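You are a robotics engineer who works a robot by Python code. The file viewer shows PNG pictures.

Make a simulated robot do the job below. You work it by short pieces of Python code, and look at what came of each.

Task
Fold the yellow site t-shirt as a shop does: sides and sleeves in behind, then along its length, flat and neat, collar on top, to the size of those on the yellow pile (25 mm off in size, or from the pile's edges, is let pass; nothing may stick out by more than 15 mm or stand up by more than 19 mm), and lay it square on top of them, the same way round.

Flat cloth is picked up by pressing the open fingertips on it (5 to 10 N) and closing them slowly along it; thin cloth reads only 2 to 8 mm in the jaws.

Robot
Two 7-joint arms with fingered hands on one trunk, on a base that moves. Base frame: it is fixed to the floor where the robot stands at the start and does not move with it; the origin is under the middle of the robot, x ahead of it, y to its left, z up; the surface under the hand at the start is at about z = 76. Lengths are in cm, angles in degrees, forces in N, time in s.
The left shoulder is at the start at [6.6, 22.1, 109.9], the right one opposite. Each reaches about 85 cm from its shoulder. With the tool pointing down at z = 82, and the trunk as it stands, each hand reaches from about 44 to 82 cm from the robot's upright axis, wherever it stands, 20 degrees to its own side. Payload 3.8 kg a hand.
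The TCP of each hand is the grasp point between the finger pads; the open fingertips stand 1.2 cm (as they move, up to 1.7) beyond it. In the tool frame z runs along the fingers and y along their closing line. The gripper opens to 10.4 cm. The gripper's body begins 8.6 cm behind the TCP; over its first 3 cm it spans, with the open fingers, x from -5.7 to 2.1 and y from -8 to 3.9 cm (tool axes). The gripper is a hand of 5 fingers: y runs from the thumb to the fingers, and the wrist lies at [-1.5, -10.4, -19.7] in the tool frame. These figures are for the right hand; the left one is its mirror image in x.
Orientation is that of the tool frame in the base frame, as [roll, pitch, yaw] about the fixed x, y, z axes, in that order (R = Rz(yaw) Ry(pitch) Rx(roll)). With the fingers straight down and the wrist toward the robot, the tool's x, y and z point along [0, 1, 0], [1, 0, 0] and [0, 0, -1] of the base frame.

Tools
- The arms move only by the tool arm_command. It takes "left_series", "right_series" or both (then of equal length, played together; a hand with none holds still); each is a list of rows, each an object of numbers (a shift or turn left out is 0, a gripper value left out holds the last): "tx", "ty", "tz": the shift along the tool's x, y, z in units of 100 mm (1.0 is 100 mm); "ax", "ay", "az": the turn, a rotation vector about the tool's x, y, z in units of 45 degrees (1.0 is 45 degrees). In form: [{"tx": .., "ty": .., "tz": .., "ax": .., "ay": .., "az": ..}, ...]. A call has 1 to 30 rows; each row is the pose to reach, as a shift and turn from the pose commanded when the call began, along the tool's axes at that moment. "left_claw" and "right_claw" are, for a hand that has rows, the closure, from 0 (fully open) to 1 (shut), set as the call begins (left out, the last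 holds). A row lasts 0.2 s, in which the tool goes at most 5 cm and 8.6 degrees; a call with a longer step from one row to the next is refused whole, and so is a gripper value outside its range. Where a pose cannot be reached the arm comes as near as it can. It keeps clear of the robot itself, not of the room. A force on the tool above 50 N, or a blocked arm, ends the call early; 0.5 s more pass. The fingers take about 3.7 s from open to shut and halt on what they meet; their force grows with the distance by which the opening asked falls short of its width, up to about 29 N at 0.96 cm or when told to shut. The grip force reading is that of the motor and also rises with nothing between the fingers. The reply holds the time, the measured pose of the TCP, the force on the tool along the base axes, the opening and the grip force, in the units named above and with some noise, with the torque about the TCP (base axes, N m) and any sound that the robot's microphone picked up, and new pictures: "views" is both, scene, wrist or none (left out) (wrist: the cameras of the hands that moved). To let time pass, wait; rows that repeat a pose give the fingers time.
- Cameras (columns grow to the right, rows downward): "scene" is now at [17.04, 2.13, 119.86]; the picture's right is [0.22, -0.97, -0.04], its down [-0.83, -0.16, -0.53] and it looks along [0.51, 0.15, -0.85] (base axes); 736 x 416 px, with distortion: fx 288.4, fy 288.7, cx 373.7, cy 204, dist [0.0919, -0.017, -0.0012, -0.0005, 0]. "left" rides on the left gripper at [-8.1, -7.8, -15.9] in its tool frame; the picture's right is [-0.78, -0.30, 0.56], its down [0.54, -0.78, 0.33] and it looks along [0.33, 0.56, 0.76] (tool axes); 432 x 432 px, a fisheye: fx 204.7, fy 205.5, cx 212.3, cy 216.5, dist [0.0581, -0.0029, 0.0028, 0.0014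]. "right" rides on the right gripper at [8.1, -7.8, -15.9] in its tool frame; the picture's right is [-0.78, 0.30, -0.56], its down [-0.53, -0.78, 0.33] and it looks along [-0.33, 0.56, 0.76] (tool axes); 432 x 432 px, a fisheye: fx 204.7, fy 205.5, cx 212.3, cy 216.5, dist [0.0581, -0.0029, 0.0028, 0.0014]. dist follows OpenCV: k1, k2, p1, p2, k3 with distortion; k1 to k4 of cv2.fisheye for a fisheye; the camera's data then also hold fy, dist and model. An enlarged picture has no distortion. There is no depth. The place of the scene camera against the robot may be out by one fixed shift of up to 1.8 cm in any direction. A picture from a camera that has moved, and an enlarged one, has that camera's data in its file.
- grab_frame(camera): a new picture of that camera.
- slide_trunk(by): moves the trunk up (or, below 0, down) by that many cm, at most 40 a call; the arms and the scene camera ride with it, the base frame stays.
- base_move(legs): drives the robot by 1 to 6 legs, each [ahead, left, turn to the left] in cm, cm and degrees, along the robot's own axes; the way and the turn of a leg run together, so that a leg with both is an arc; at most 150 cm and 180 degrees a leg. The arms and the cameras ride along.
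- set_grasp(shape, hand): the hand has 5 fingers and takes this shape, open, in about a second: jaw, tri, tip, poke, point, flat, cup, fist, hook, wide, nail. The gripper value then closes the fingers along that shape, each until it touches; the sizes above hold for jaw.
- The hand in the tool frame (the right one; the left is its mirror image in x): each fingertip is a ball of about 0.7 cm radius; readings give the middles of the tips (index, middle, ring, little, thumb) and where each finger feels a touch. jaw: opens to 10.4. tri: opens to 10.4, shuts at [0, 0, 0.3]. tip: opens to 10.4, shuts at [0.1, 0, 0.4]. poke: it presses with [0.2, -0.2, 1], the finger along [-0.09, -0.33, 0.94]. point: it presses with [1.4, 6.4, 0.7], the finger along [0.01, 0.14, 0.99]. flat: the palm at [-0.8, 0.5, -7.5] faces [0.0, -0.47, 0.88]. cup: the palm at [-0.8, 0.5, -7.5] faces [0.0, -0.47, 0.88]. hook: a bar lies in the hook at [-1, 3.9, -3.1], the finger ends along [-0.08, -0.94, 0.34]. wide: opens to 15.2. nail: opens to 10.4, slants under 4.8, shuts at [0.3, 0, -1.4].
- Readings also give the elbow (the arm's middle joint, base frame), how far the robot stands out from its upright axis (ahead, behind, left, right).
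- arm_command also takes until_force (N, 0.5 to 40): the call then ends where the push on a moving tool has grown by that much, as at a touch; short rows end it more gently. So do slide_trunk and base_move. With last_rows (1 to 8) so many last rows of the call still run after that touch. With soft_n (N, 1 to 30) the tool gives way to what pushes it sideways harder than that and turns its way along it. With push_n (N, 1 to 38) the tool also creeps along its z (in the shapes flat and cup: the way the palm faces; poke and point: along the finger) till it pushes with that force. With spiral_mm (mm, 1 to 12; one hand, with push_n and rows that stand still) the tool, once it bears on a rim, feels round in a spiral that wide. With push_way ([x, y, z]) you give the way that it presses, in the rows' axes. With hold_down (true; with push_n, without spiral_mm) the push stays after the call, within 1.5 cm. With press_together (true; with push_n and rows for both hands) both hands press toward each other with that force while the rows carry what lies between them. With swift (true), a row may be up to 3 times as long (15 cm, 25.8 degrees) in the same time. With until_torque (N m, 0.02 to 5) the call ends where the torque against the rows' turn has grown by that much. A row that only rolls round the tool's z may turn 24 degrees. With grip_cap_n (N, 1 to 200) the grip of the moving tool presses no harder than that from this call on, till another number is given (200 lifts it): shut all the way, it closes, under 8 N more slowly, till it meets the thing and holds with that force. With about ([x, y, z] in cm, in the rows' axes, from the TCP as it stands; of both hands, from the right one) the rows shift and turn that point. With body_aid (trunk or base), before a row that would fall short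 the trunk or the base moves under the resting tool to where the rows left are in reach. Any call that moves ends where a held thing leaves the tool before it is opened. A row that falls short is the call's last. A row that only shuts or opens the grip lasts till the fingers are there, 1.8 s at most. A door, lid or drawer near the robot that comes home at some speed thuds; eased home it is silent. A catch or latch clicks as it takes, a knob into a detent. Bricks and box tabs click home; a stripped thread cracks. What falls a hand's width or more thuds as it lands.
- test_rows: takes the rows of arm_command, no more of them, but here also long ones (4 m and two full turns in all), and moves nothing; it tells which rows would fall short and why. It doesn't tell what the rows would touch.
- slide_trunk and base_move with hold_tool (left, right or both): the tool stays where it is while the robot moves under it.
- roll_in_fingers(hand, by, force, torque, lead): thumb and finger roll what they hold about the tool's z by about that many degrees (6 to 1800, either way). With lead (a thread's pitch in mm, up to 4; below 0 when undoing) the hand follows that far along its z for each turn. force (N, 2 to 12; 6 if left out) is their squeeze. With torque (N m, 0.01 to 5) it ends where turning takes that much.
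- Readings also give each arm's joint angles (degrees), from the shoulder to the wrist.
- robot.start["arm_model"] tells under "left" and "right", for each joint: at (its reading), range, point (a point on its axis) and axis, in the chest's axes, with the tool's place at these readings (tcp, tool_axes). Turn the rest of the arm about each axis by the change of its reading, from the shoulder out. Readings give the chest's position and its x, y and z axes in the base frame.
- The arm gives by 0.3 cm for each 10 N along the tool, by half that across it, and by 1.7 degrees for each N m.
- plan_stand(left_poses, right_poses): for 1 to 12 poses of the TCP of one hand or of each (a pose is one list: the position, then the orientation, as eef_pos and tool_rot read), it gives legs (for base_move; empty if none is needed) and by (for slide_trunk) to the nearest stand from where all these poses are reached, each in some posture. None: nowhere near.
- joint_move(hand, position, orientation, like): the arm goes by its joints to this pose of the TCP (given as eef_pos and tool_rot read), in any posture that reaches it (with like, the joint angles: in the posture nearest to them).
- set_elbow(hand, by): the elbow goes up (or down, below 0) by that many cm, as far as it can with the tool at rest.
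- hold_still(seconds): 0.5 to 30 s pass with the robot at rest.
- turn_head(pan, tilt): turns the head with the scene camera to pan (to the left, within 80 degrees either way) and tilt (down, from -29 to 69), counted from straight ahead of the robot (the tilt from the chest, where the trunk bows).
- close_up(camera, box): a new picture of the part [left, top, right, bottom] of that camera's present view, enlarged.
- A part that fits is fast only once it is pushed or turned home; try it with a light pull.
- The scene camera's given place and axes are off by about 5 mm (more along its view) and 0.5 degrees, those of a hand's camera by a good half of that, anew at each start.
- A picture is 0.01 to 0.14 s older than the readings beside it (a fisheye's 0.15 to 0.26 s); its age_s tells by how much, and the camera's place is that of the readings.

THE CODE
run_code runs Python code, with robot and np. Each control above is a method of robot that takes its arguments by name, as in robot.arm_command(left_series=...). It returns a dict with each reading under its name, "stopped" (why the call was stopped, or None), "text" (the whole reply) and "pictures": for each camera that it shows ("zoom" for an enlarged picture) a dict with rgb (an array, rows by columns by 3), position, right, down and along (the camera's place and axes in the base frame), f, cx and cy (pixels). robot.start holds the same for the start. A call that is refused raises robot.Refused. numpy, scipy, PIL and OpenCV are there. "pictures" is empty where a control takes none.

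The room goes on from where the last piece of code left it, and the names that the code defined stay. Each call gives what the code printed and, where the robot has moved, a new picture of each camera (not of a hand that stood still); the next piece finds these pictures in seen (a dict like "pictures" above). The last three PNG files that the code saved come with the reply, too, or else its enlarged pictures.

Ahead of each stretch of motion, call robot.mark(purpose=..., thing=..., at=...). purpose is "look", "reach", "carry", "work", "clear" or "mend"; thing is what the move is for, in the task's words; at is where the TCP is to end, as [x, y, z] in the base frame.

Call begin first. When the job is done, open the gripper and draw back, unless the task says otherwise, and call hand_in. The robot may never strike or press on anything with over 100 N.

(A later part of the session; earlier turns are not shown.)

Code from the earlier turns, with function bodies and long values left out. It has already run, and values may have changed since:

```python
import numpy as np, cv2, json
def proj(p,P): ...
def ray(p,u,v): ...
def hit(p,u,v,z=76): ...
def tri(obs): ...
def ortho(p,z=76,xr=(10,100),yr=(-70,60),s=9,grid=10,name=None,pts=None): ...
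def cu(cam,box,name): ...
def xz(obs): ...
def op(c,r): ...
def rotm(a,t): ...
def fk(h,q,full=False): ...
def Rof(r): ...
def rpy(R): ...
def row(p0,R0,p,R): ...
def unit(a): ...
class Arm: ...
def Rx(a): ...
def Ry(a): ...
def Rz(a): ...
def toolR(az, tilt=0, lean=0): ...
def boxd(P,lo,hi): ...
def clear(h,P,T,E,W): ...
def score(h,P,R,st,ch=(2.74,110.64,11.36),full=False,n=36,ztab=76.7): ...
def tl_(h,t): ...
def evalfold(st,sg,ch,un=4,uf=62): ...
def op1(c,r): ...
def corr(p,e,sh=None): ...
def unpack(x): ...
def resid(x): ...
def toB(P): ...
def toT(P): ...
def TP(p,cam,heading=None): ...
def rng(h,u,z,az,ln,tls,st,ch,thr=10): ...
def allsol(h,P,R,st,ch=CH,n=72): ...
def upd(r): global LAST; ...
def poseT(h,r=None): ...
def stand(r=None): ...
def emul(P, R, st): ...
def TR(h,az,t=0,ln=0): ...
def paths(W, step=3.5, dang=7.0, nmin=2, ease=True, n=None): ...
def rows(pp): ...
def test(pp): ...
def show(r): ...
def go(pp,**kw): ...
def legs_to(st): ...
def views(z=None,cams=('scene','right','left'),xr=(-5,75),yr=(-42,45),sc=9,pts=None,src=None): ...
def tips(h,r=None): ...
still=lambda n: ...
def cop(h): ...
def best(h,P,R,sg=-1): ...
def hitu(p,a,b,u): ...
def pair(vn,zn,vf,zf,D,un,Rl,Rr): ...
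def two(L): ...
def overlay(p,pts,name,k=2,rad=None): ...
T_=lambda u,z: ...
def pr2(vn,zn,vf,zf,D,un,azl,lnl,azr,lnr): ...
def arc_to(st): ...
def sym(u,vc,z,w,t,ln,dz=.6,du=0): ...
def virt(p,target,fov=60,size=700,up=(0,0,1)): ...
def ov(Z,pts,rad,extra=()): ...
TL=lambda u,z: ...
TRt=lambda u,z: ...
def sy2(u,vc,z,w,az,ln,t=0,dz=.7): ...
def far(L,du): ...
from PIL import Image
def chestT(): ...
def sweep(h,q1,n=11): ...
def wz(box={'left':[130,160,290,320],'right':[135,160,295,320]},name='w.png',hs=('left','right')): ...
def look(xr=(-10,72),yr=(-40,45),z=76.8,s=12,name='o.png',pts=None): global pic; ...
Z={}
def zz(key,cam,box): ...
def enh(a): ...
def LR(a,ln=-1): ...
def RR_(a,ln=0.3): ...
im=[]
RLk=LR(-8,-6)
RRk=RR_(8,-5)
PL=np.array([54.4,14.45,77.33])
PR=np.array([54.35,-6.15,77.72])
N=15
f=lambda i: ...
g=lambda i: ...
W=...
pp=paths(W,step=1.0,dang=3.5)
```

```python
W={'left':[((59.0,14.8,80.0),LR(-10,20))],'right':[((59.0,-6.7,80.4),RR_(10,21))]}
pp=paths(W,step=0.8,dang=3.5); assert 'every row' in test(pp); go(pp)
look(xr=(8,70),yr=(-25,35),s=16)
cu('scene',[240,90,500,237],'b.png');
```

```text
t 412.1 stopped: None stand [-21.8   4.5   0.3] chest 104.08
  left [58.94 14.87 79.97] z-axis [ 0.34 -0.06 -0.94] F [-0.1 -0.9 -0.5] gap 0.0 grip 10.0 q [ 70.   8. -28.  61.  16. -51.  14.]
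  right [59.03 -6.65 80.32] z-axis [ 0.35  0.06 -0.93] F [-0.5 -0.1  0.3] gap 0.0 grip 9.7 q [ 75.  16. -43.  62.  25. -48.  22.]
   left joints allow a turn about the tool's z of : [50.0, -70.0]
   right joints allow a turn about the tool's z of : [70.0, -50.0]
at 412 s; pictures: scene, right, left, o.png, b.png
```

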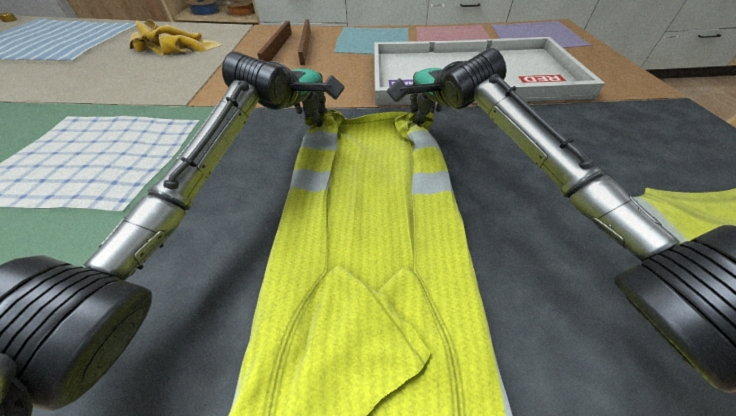

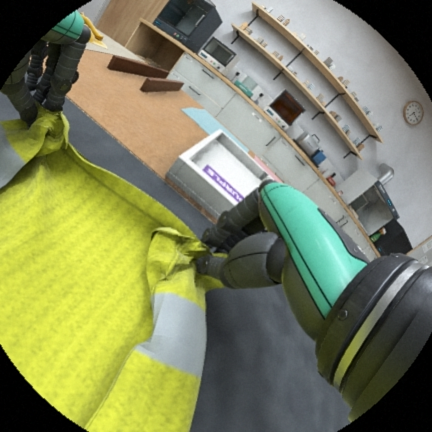

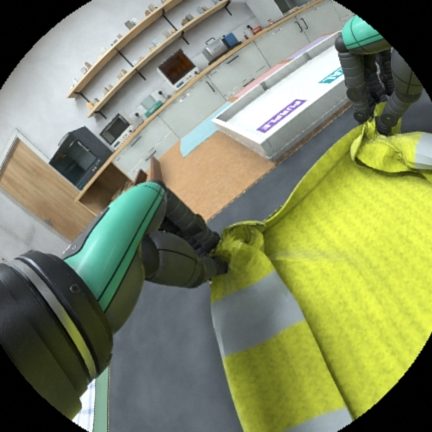

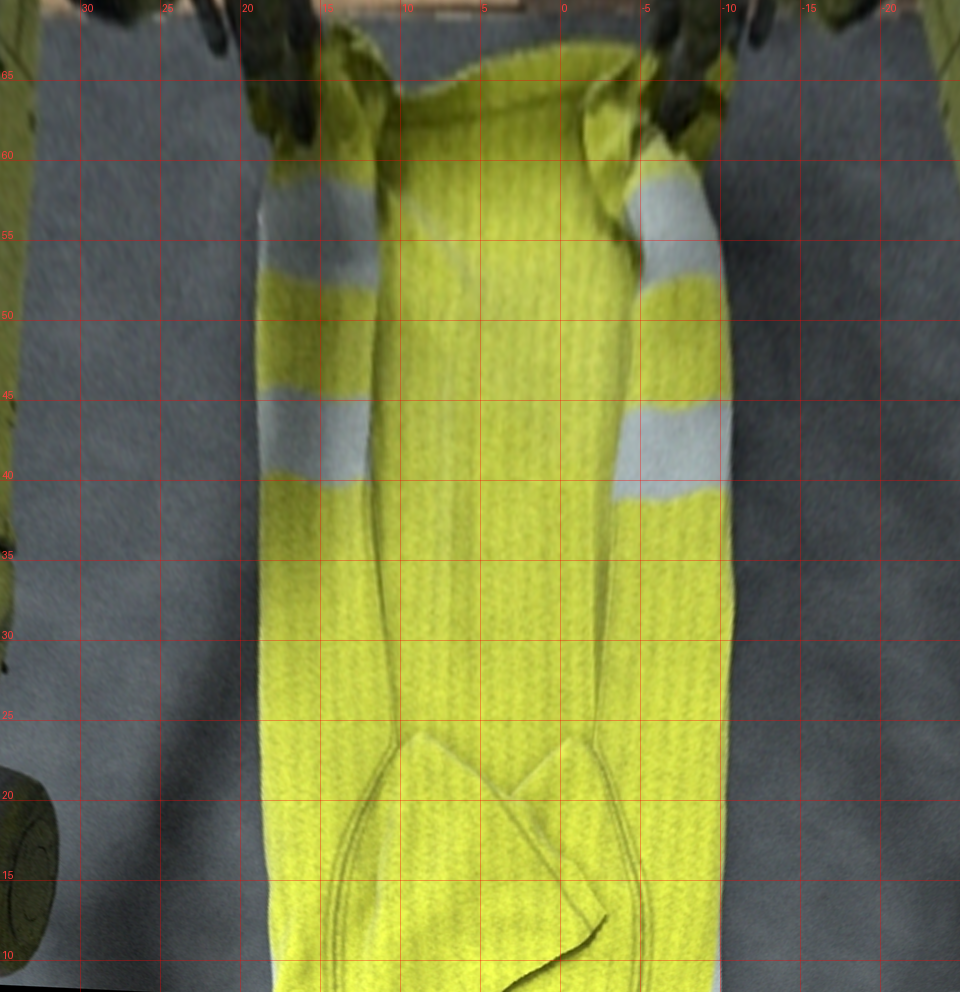

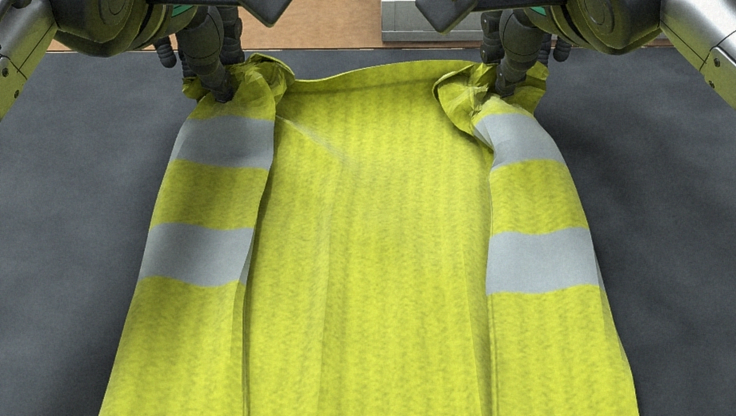

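```python
robot.mark(purpose='work',thing='yellow t-shirt, folded along its length',at=toB(np.array([1.5,14.8,80.5])).tolist())
W={'left':[((55,14.8,84.8),LR(-14,26)),((50.5,14.8,89),LR(-18,31)),((46.5,14.8,91.2),LR(-22,36))],
   'right':[((55,-6.8,85.2),RR_(14,27)),((50.5,-6.8,89.4),RR_(18,32)),((46.5,-6.8,91.6),RR_(22,37))]}
pp=paths(W,step=1.8,dang=4); print(test(pp)); assert 'every row' in test(pp); go(pp)
r=upd(robot.slide_trunk(by=6)); show(r)
pic=TP(robot.grab_frame(camera='scene')['pictures']['scene'],'scene')
Image.fromarray(pic['rgb']).resize((1472,832),Image.LANCZOS).save('s.png')
```

```text
every row is in reach
t 415.1 stopped: None stand [-21.8   4.5   0.3] chest 104.07
  left [46.55 14.83 91.14] z-axis [ 0.55 -0.22 -0.81] F [ 0.9 -0.7 -0.8] gap 0.0 grip 10.4 q [ 52.  25. -23. 108.  27. -56.  14.]
  right [46.56 -6.8  91.61] z-axis [ 0.55  0.23 -0.8 ] F [0.  0.  0.3] gap 0.0 grip 9.5 q [ 59.  39. -34. 108.  32. -49.  26.]
   left joints allow a turn about the tool's z of : [190.0, -130.0]
   right joints allow a turn about the tool's z of : [130.0, -190.0]
t 416.8 stopped: None stand [-21.8   4.5   0.3] chest 110.77
  left [46.6  14.79 96.95] z-axis [ 0.55 -0.22 -0.81] F [ 1.  -0.5 -1.2] gap 0.0 grip 9.9 q [ 48.  23. -23. 102.  28. -53.  10.]
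  right [46.5  -6.85 97.44] z-axis [ 0.56  0.23 -0.8 ] F [-0.5  0.3  0.2] gap 0.0 grip 10.1 q [ 51.  30. -28. 102.  32. -49.  15.]
at 417 s; pictures: scene, right, left, s.png
```

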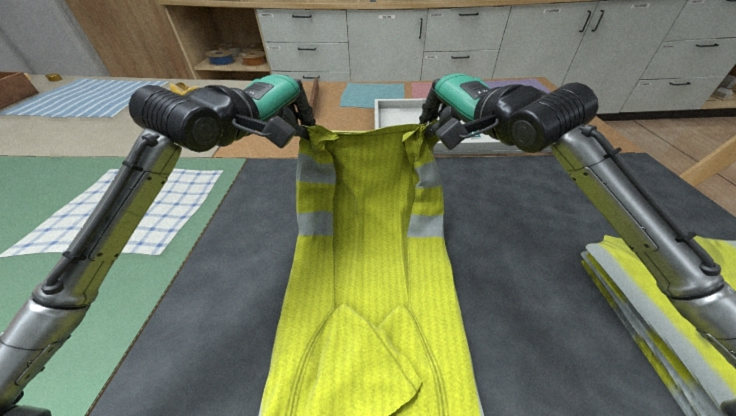

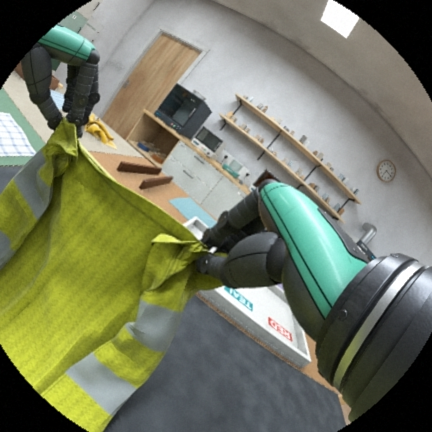

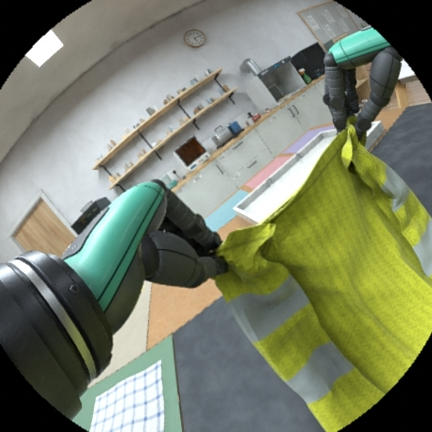

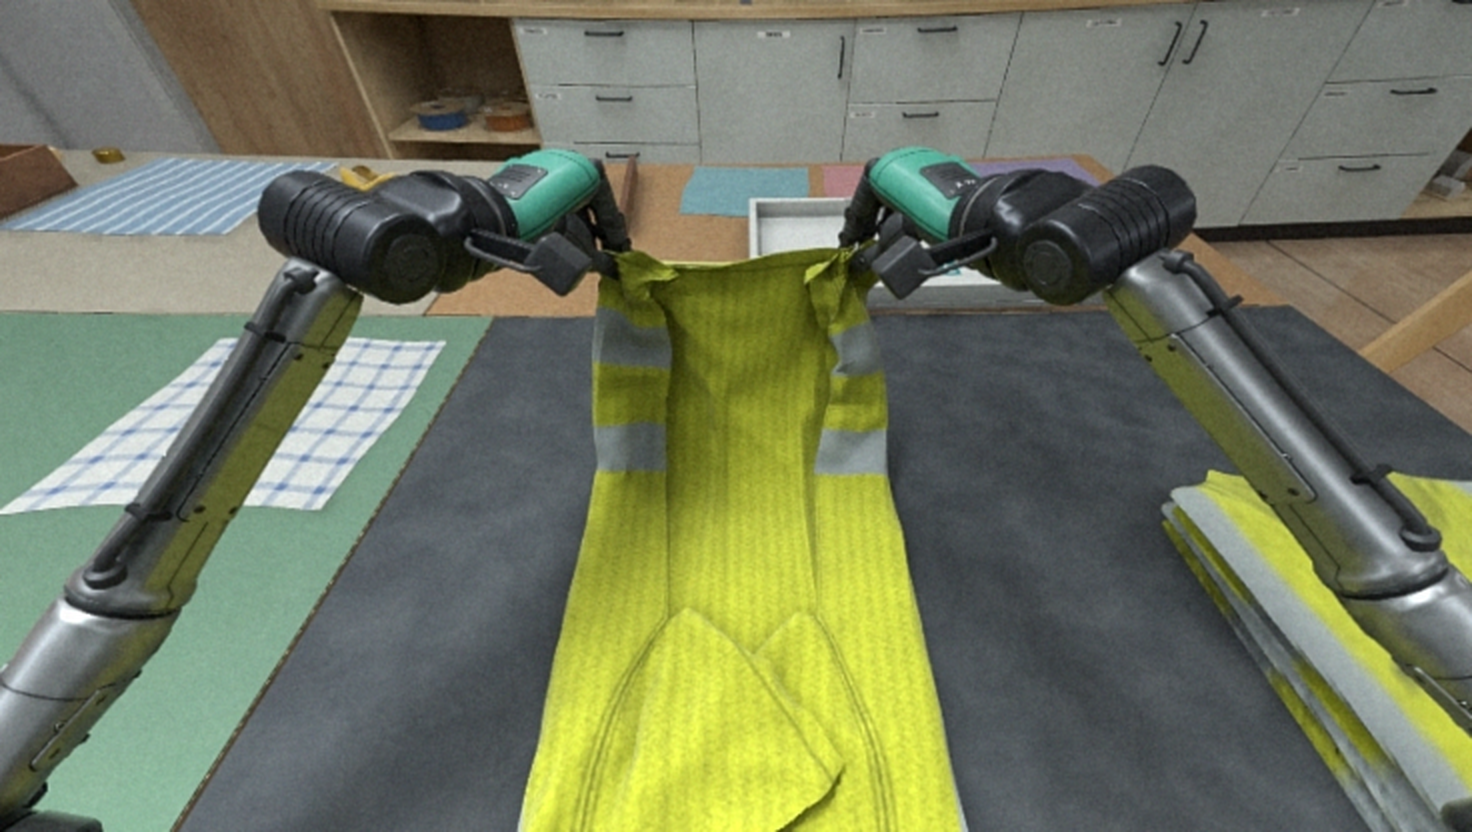

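```python
import inspect
print(stand(), poseT('left')[0], poseT('right')[0])
r=robot.grab_frame(camera='scene')
from PIL import Image
Image.fromarray(r['pictures']['scene']['rgb']).resize((1472,832)).save('s.png')
```

```text
(np.float64(-21.803467432769544), np.float64(4.475668431436572), 0.2999999999999998) [46.60284895 14.79347728 96.95      ] [46.50442795 -6.84966282 97.44      ]
at 417 s; pictures: s.png
```

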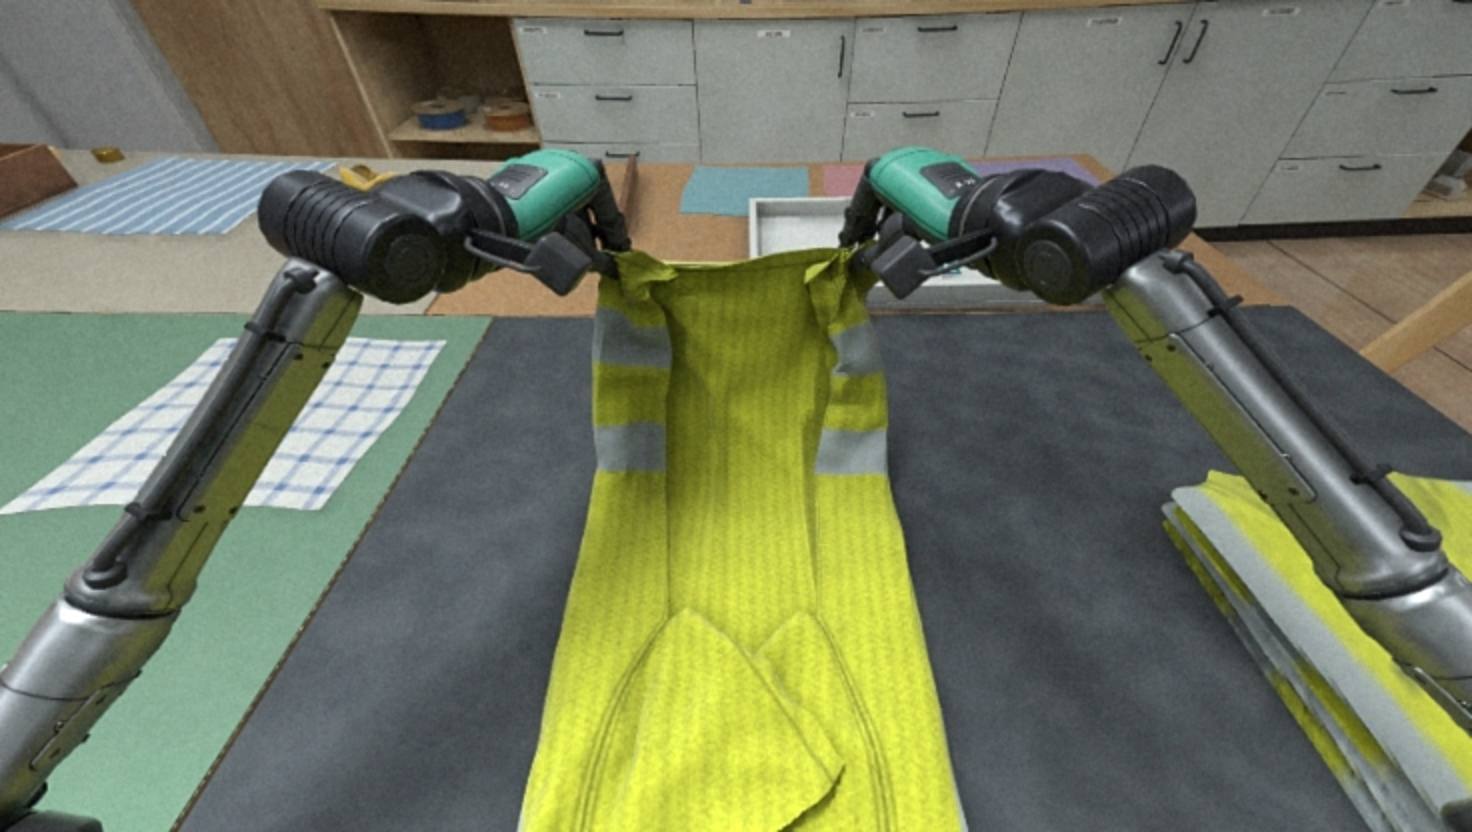

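```python
st=(-41.8,4.2,0.)
for P,az,ln in [((20,97),23,42),((10,92),26,50),((4,85),29,56),((1.5,80.5),30,60),((1.5,80),33,65),((0.5,80),33,70)]:
    print(P,az,ln,'L',best('left',[P[0],14.7,P[1]],LR(-az,ln)),'| R',best('right',[P[0],-6.9,P[1]+.5],RR_(az,ln)))
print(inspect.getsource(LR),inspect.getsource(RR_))
```

```text
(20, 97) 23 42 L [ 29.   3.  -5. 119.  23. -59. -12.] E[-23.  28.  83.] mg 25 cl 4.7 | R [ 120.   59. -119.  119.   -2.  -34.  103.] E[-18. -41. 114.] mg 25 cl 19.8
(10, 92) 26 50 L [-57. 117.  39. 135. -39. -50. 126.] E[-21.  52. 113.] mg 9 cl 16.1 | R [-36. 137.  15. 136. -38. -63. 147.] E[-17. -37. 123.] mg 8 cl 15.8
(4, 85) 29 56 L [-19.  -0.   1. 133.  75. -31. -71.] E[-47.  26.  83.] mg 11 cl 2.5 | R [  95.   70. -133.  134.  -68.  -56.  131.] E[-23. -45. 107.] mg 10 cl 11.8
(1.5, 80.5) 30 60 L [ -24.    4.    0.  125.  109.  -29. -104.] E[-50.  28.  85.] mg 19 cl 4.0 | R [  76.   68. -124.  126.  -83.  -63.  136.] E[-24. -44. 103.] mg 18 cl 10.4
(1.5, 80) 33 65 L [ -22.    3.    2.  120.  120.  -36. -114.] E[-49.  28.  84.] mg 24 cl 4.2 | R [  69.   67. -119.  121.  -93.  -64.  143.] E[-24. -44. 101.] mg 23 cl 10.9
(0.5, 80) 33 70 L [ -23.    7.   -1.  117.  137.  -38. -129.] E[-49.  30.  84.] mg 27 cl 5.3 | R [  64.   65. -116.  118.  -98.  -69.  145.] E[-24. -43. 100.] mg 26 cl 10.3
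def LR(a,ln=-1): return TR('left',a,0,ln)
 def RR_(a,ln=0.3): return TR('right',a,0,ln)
at 417 s; pictures: none, as the robot has not moved
```

```python
def mk(W,st,vs=(14.7,-6.9),dz=.5):
    return {'left':[emul([u,vs[0],z],LR(-az,ln),st) for u,z,az,ln in W],'right':[emul([u,vs[1],z+dz],RR_(az,ln),st) for u,z,az,ln in W]}
for W in ([(20,96,23,44),(10,91.5,27,55),(4,85,31,63),(1.2,80.5,33,67)],[(20,96,26,48),(10,91.5,32,62),(4,85,34,68),(1.2,80.5,34,70)],[(20,96,23,42),(10,91.5,26,50),(4,85,29,56),(1.2,80.5,30,60)]):
    pp=paths(mk(W,st),step=2.5,dang=6); print(len(pp['left']),test(pp))
```

```text
15 every row is in reach
15 every row is in reach
15 every row is in reach
at 417 s; pictures: scene
```

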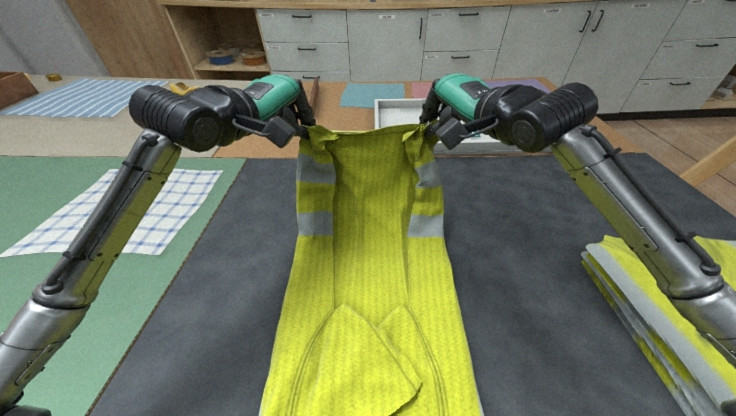

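```python
robot.mark(purpose='work',thing='yellow site t-shirt',at=toB([1.2,3.9,80.5]).tolist())
r=upd(robot.base_move(legs=arc_to(st))); show(r)
Image.fromarray(r['pictures']['scene']['rgb']).resize((1472,832)).save('s.png')
```

```text
t 419.6 stopped: None stand [-41.4   4.7  -0.8] chest 110.79
  left [26.82 14.13 97.11] z-axis [ 0.55 -0.22 -0.81] F [ 0.7 -0.4 -0.9] gap 0.0 grip 9.8 q [ 48.  23. -23. 102.  28. -53.  10.]
  right [26.69 -7.5  97.57] z-axis [ 0.56  0.23 -0.8 ] F [ 0.1 -0.5  0.2] gap 0.0 grip 10.5 q [ 51.  30. -28. 102.  32. -49.  15.]
at 420 s; pictures: scene, right, left, s.png
```

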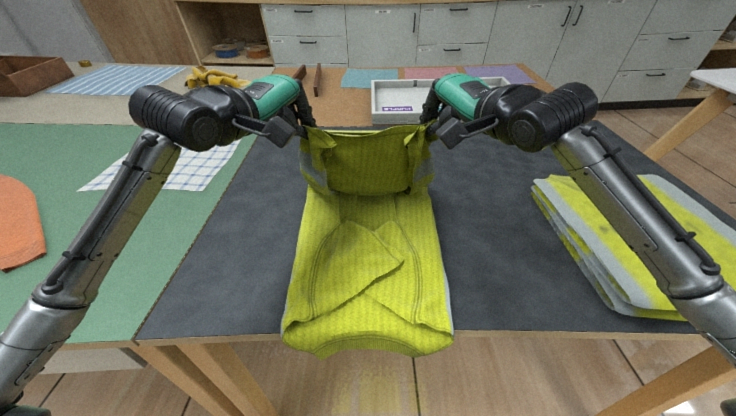

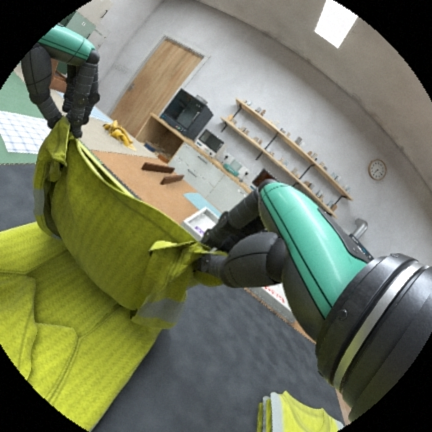

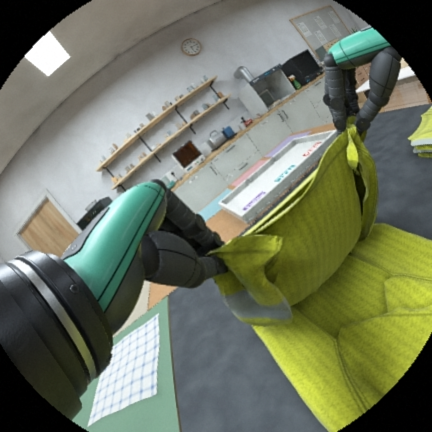

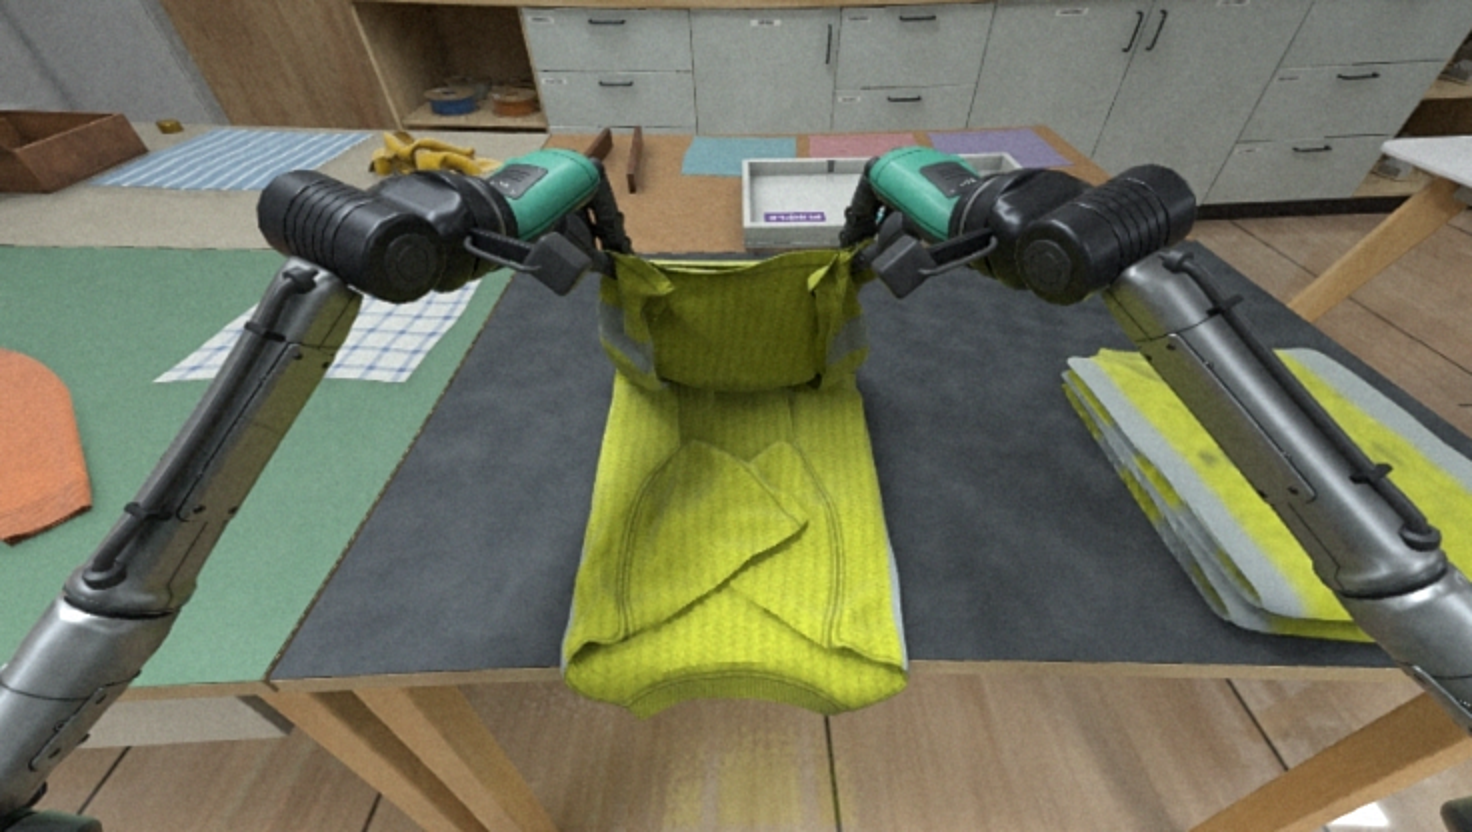

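```python
look(xr=(-12,45),yr=(-22,28),z=77.0,s=18)
```

```text
at 420 s; pictures: o.png
```

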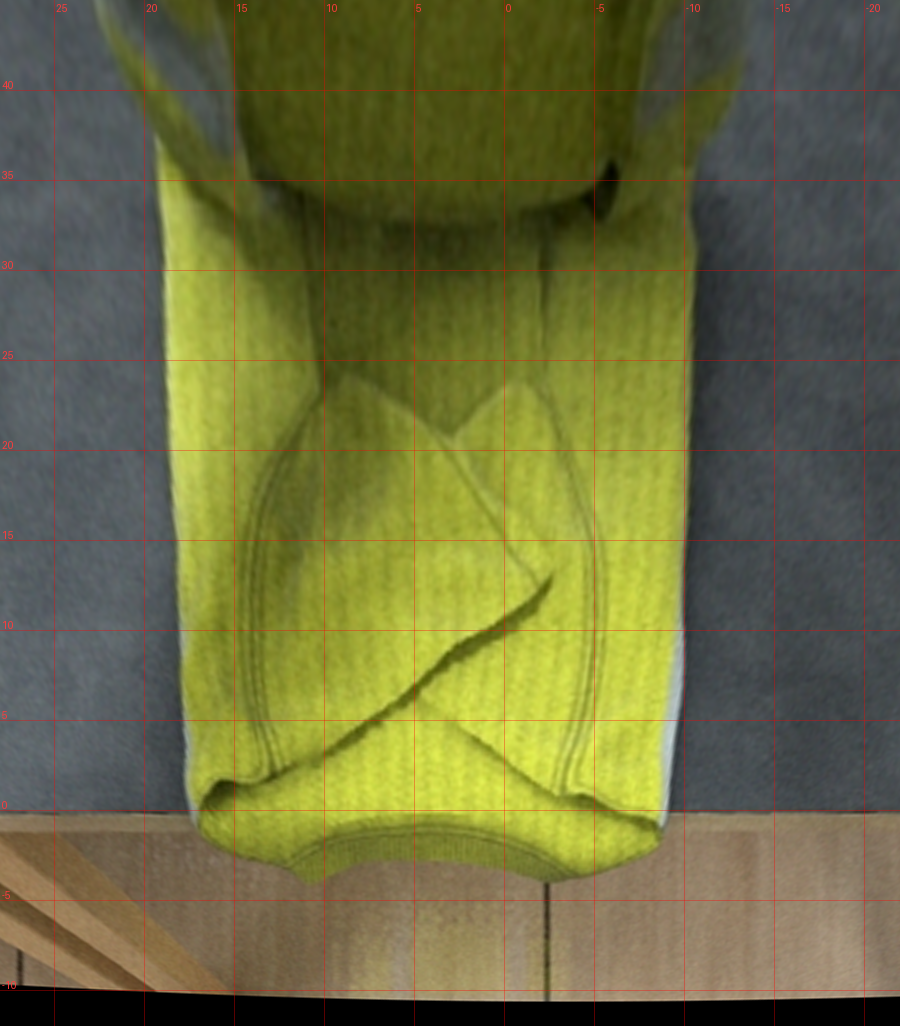

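```python
st=stand()
W=[(20,95.5,23,44),(11,90.5,27,54),(5.5,84.5,30,60),(3.6,81.8,31,62)]
pp=paths(mk(W,st,vs=(14.9,-6.6)),step=2.2,dang=6); t=test(pp); print(len(pp['left']),t); assert 'every row' in t
r=go(pp)
look(xr=(-12,45),yr=(-22,28),z=77.5,s=18); wz()
```

```text
16 every row is in reach
t 423.6 stopped: None stand [-41.4   4.7  -0.8] chest 110.79
  left [ 3.55 14.9  81.89] z-axis [ 0.76 -0.45 -0.47] F [ 1.1  0.  -0.3] gap 0.0 grip 9.5 q [-17.  34. -14. 124.  14.  13.   8.]
  right [ 3.52 -6.59 82.29] z-axis [ 0.76  0.46 -0.46] F [-0.  -0.6 -0.1] gap 0.0 grip 10.0 q [-17.  34. -13. 124.   6.  13.  16.]
   left joints allow a turn about the tool's z of : [230.0, -40.0]
   right joints allow a turn about the tool's z of : [40.0, -230.0]
at 424 s; pictures: scene, right, left, o.png, w.png
```

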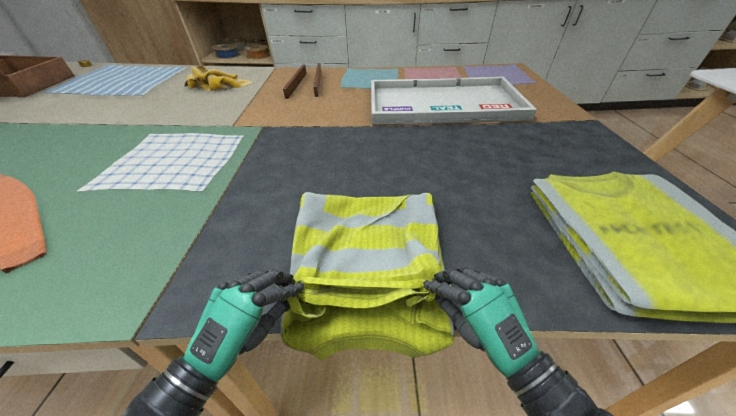

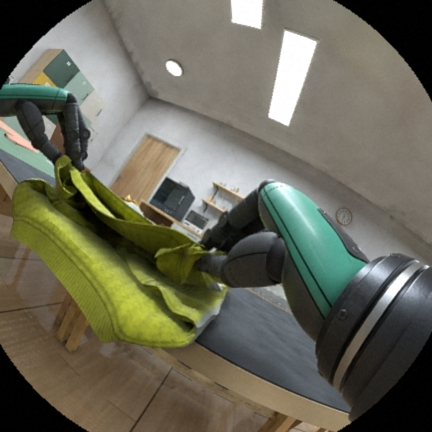

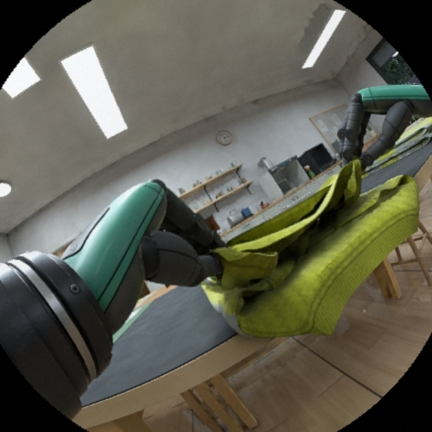

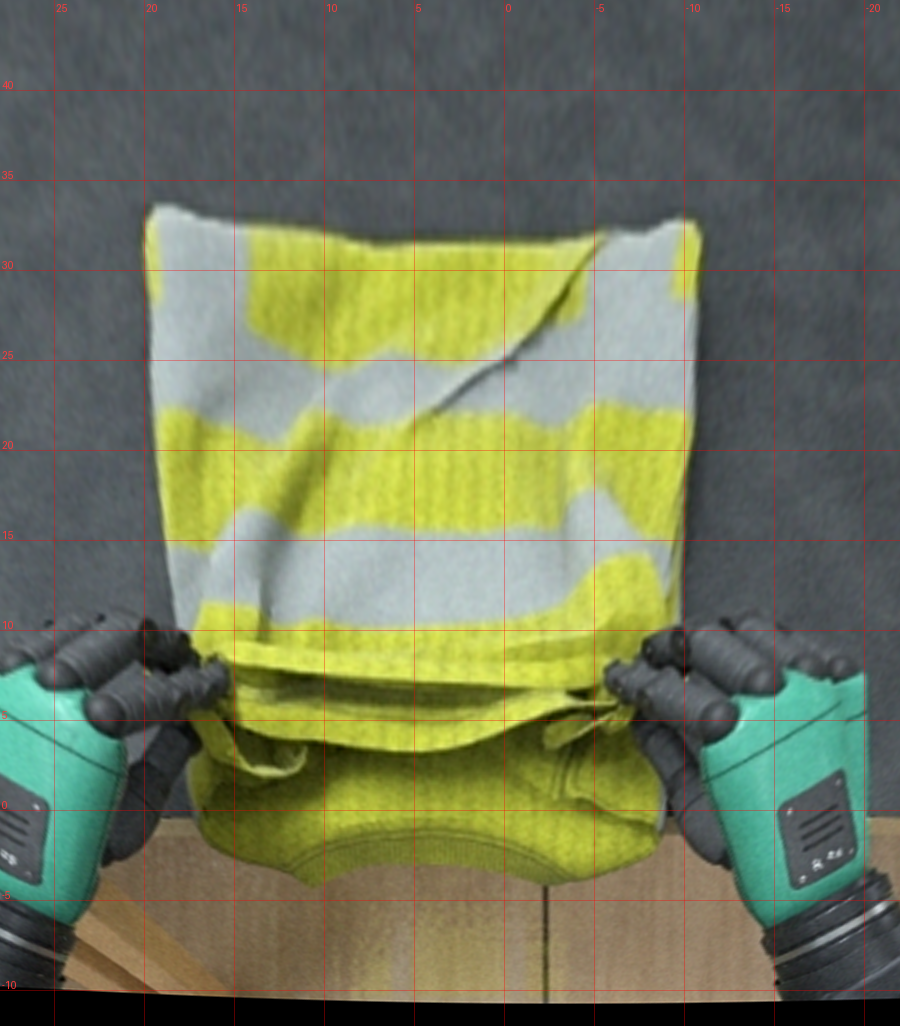

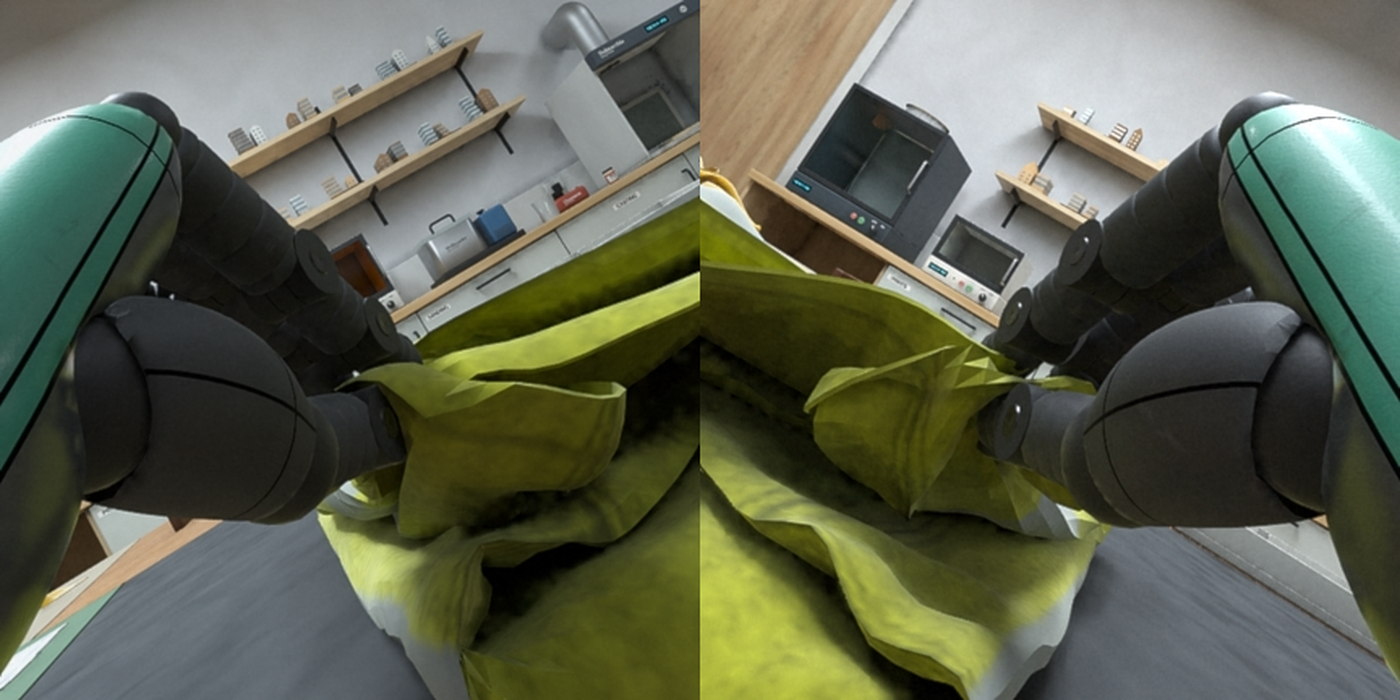

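```python
W=[(1.0,80.6,31,66),(-0.8,79.3,31,70)]
pp=paths(mk(W,st,vs=(15.1,-6.8),dz=.7),step=1.2,dang=4); t=test(pp); print(len(pp['left']),t); assert 'every row' in t
r=go(pp)
look(xr=(-12,45),yr=(-22,28),z=78,s=18); wz(box={'left':[150,170,370,390],'right':[60,170,280,390]})
```

```text
7 every row is in reach
t 425.6 stopped: None stand [-41.4   4.7  -0.8] chest 110.78
  left [-0.81 15.09 79.23] z-axis [ 0.8  -0.49 -0.35] F [ 1.2 -0.1 -0.4] gap 0.0 grip 9.4 q [-23.  33. -16. 118.  11.  33.   5.]
  right [-0.76 -6.84 80.04] z-axis [ 0.8   0.49 -0.35] F [ 0.  -0.2  0.3] gap 0.0 grip 10.2 q [-24.  31. -13. 119.   4.  31.  13.]
   left joints allow a turn about the tool's z of : [190.0, -60.0]
   right joints allow a turn about the tool's z of : [60.0, -180.0]
at 426 s; pictures: scene, right, left, o.png, w.png
```

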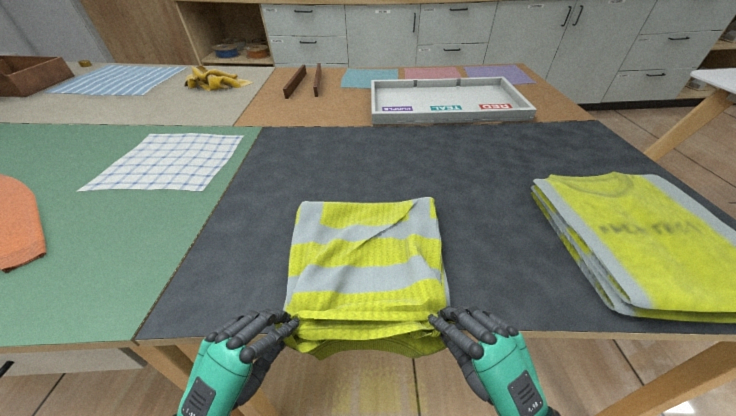

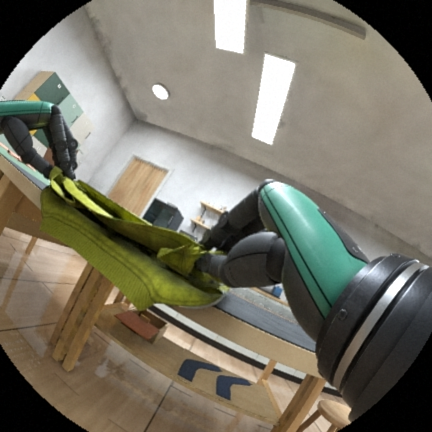

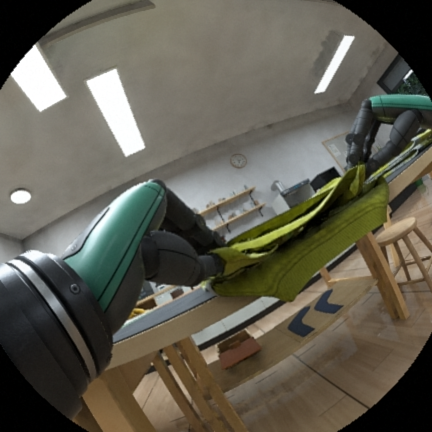

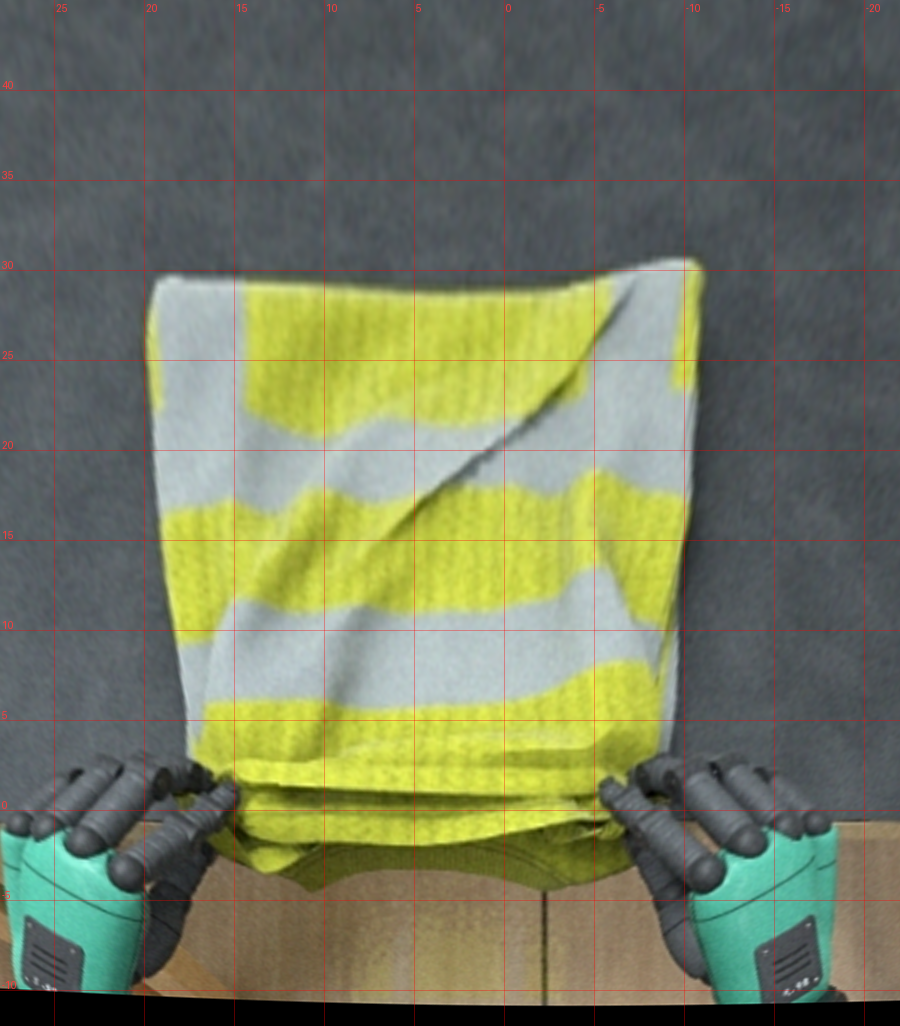

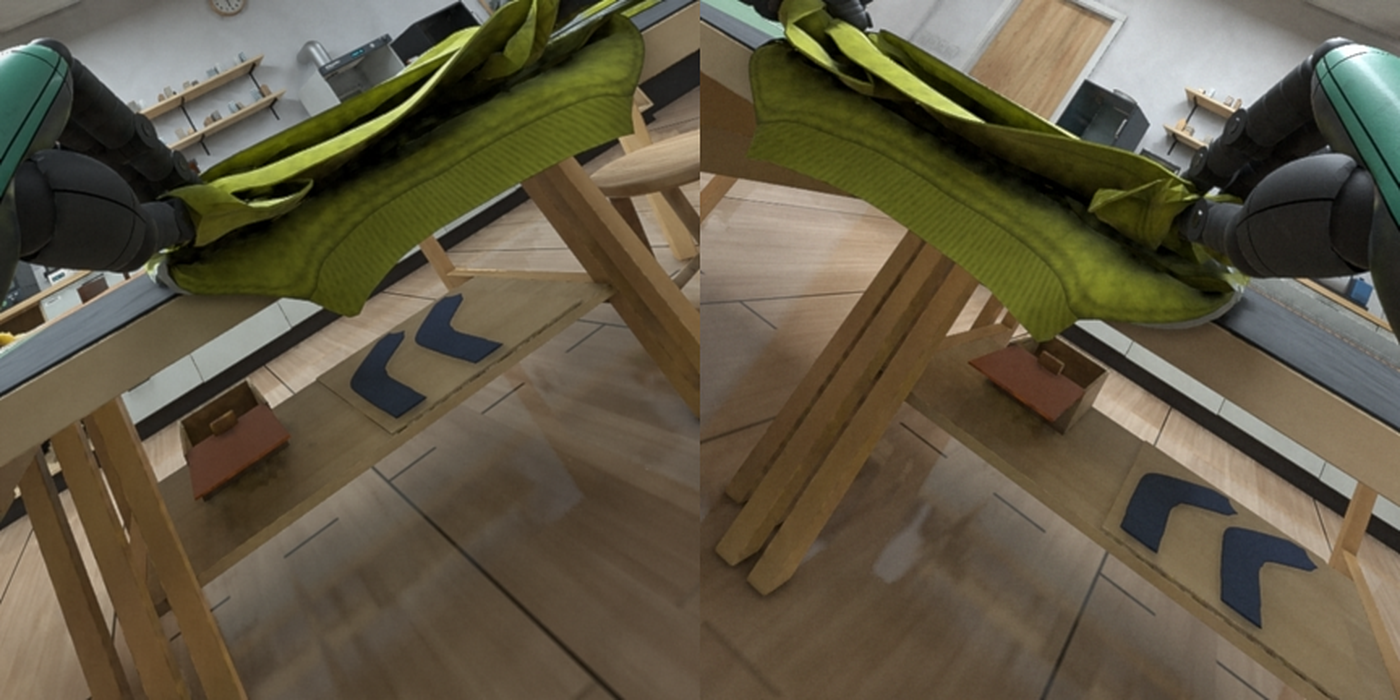

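```python
zz('a','scene',[270,180,470,293]); zz('b','scene',[520,160,736,330])
```

```text
at 426 s; pictures: 683_zoom.png, 684_zoom.png
```

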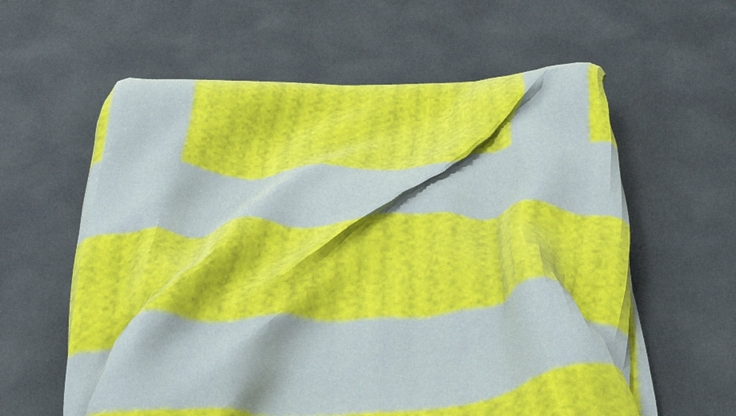

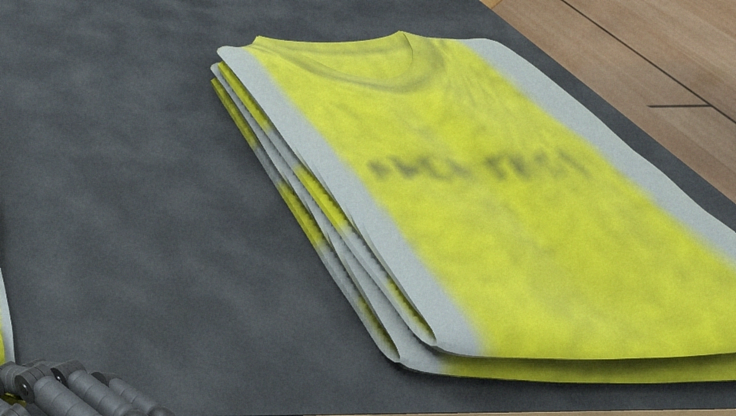

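```python
a=ortho(Z['a'],z=78.5,xr=(5,35),yr=(-15,24),s=28,grid=2,name='a.png')
b=ortho(Z['b'],z=80,xr=(-2,42),yr=(-68,-30),s=24,grid=2,name='b.png')
print(Z['a']['position'], list(Z.keys()))
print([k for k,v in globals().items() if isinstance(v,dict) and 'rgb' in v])
```

```text
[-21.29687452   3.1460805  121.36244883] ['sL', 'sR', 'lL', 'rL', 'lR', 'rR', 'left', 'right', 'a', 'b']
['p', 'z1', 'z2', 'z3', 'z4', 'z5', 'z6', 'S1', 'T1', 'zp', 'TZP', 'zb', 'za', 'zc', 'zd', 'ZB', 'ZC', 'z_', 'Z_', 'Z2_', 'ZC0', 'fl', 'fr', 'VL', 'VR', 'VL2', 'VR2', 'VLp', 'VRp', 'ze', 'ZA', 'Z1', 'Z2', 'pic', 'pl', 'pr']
at 426 s; pictures: a.png, b.png
```

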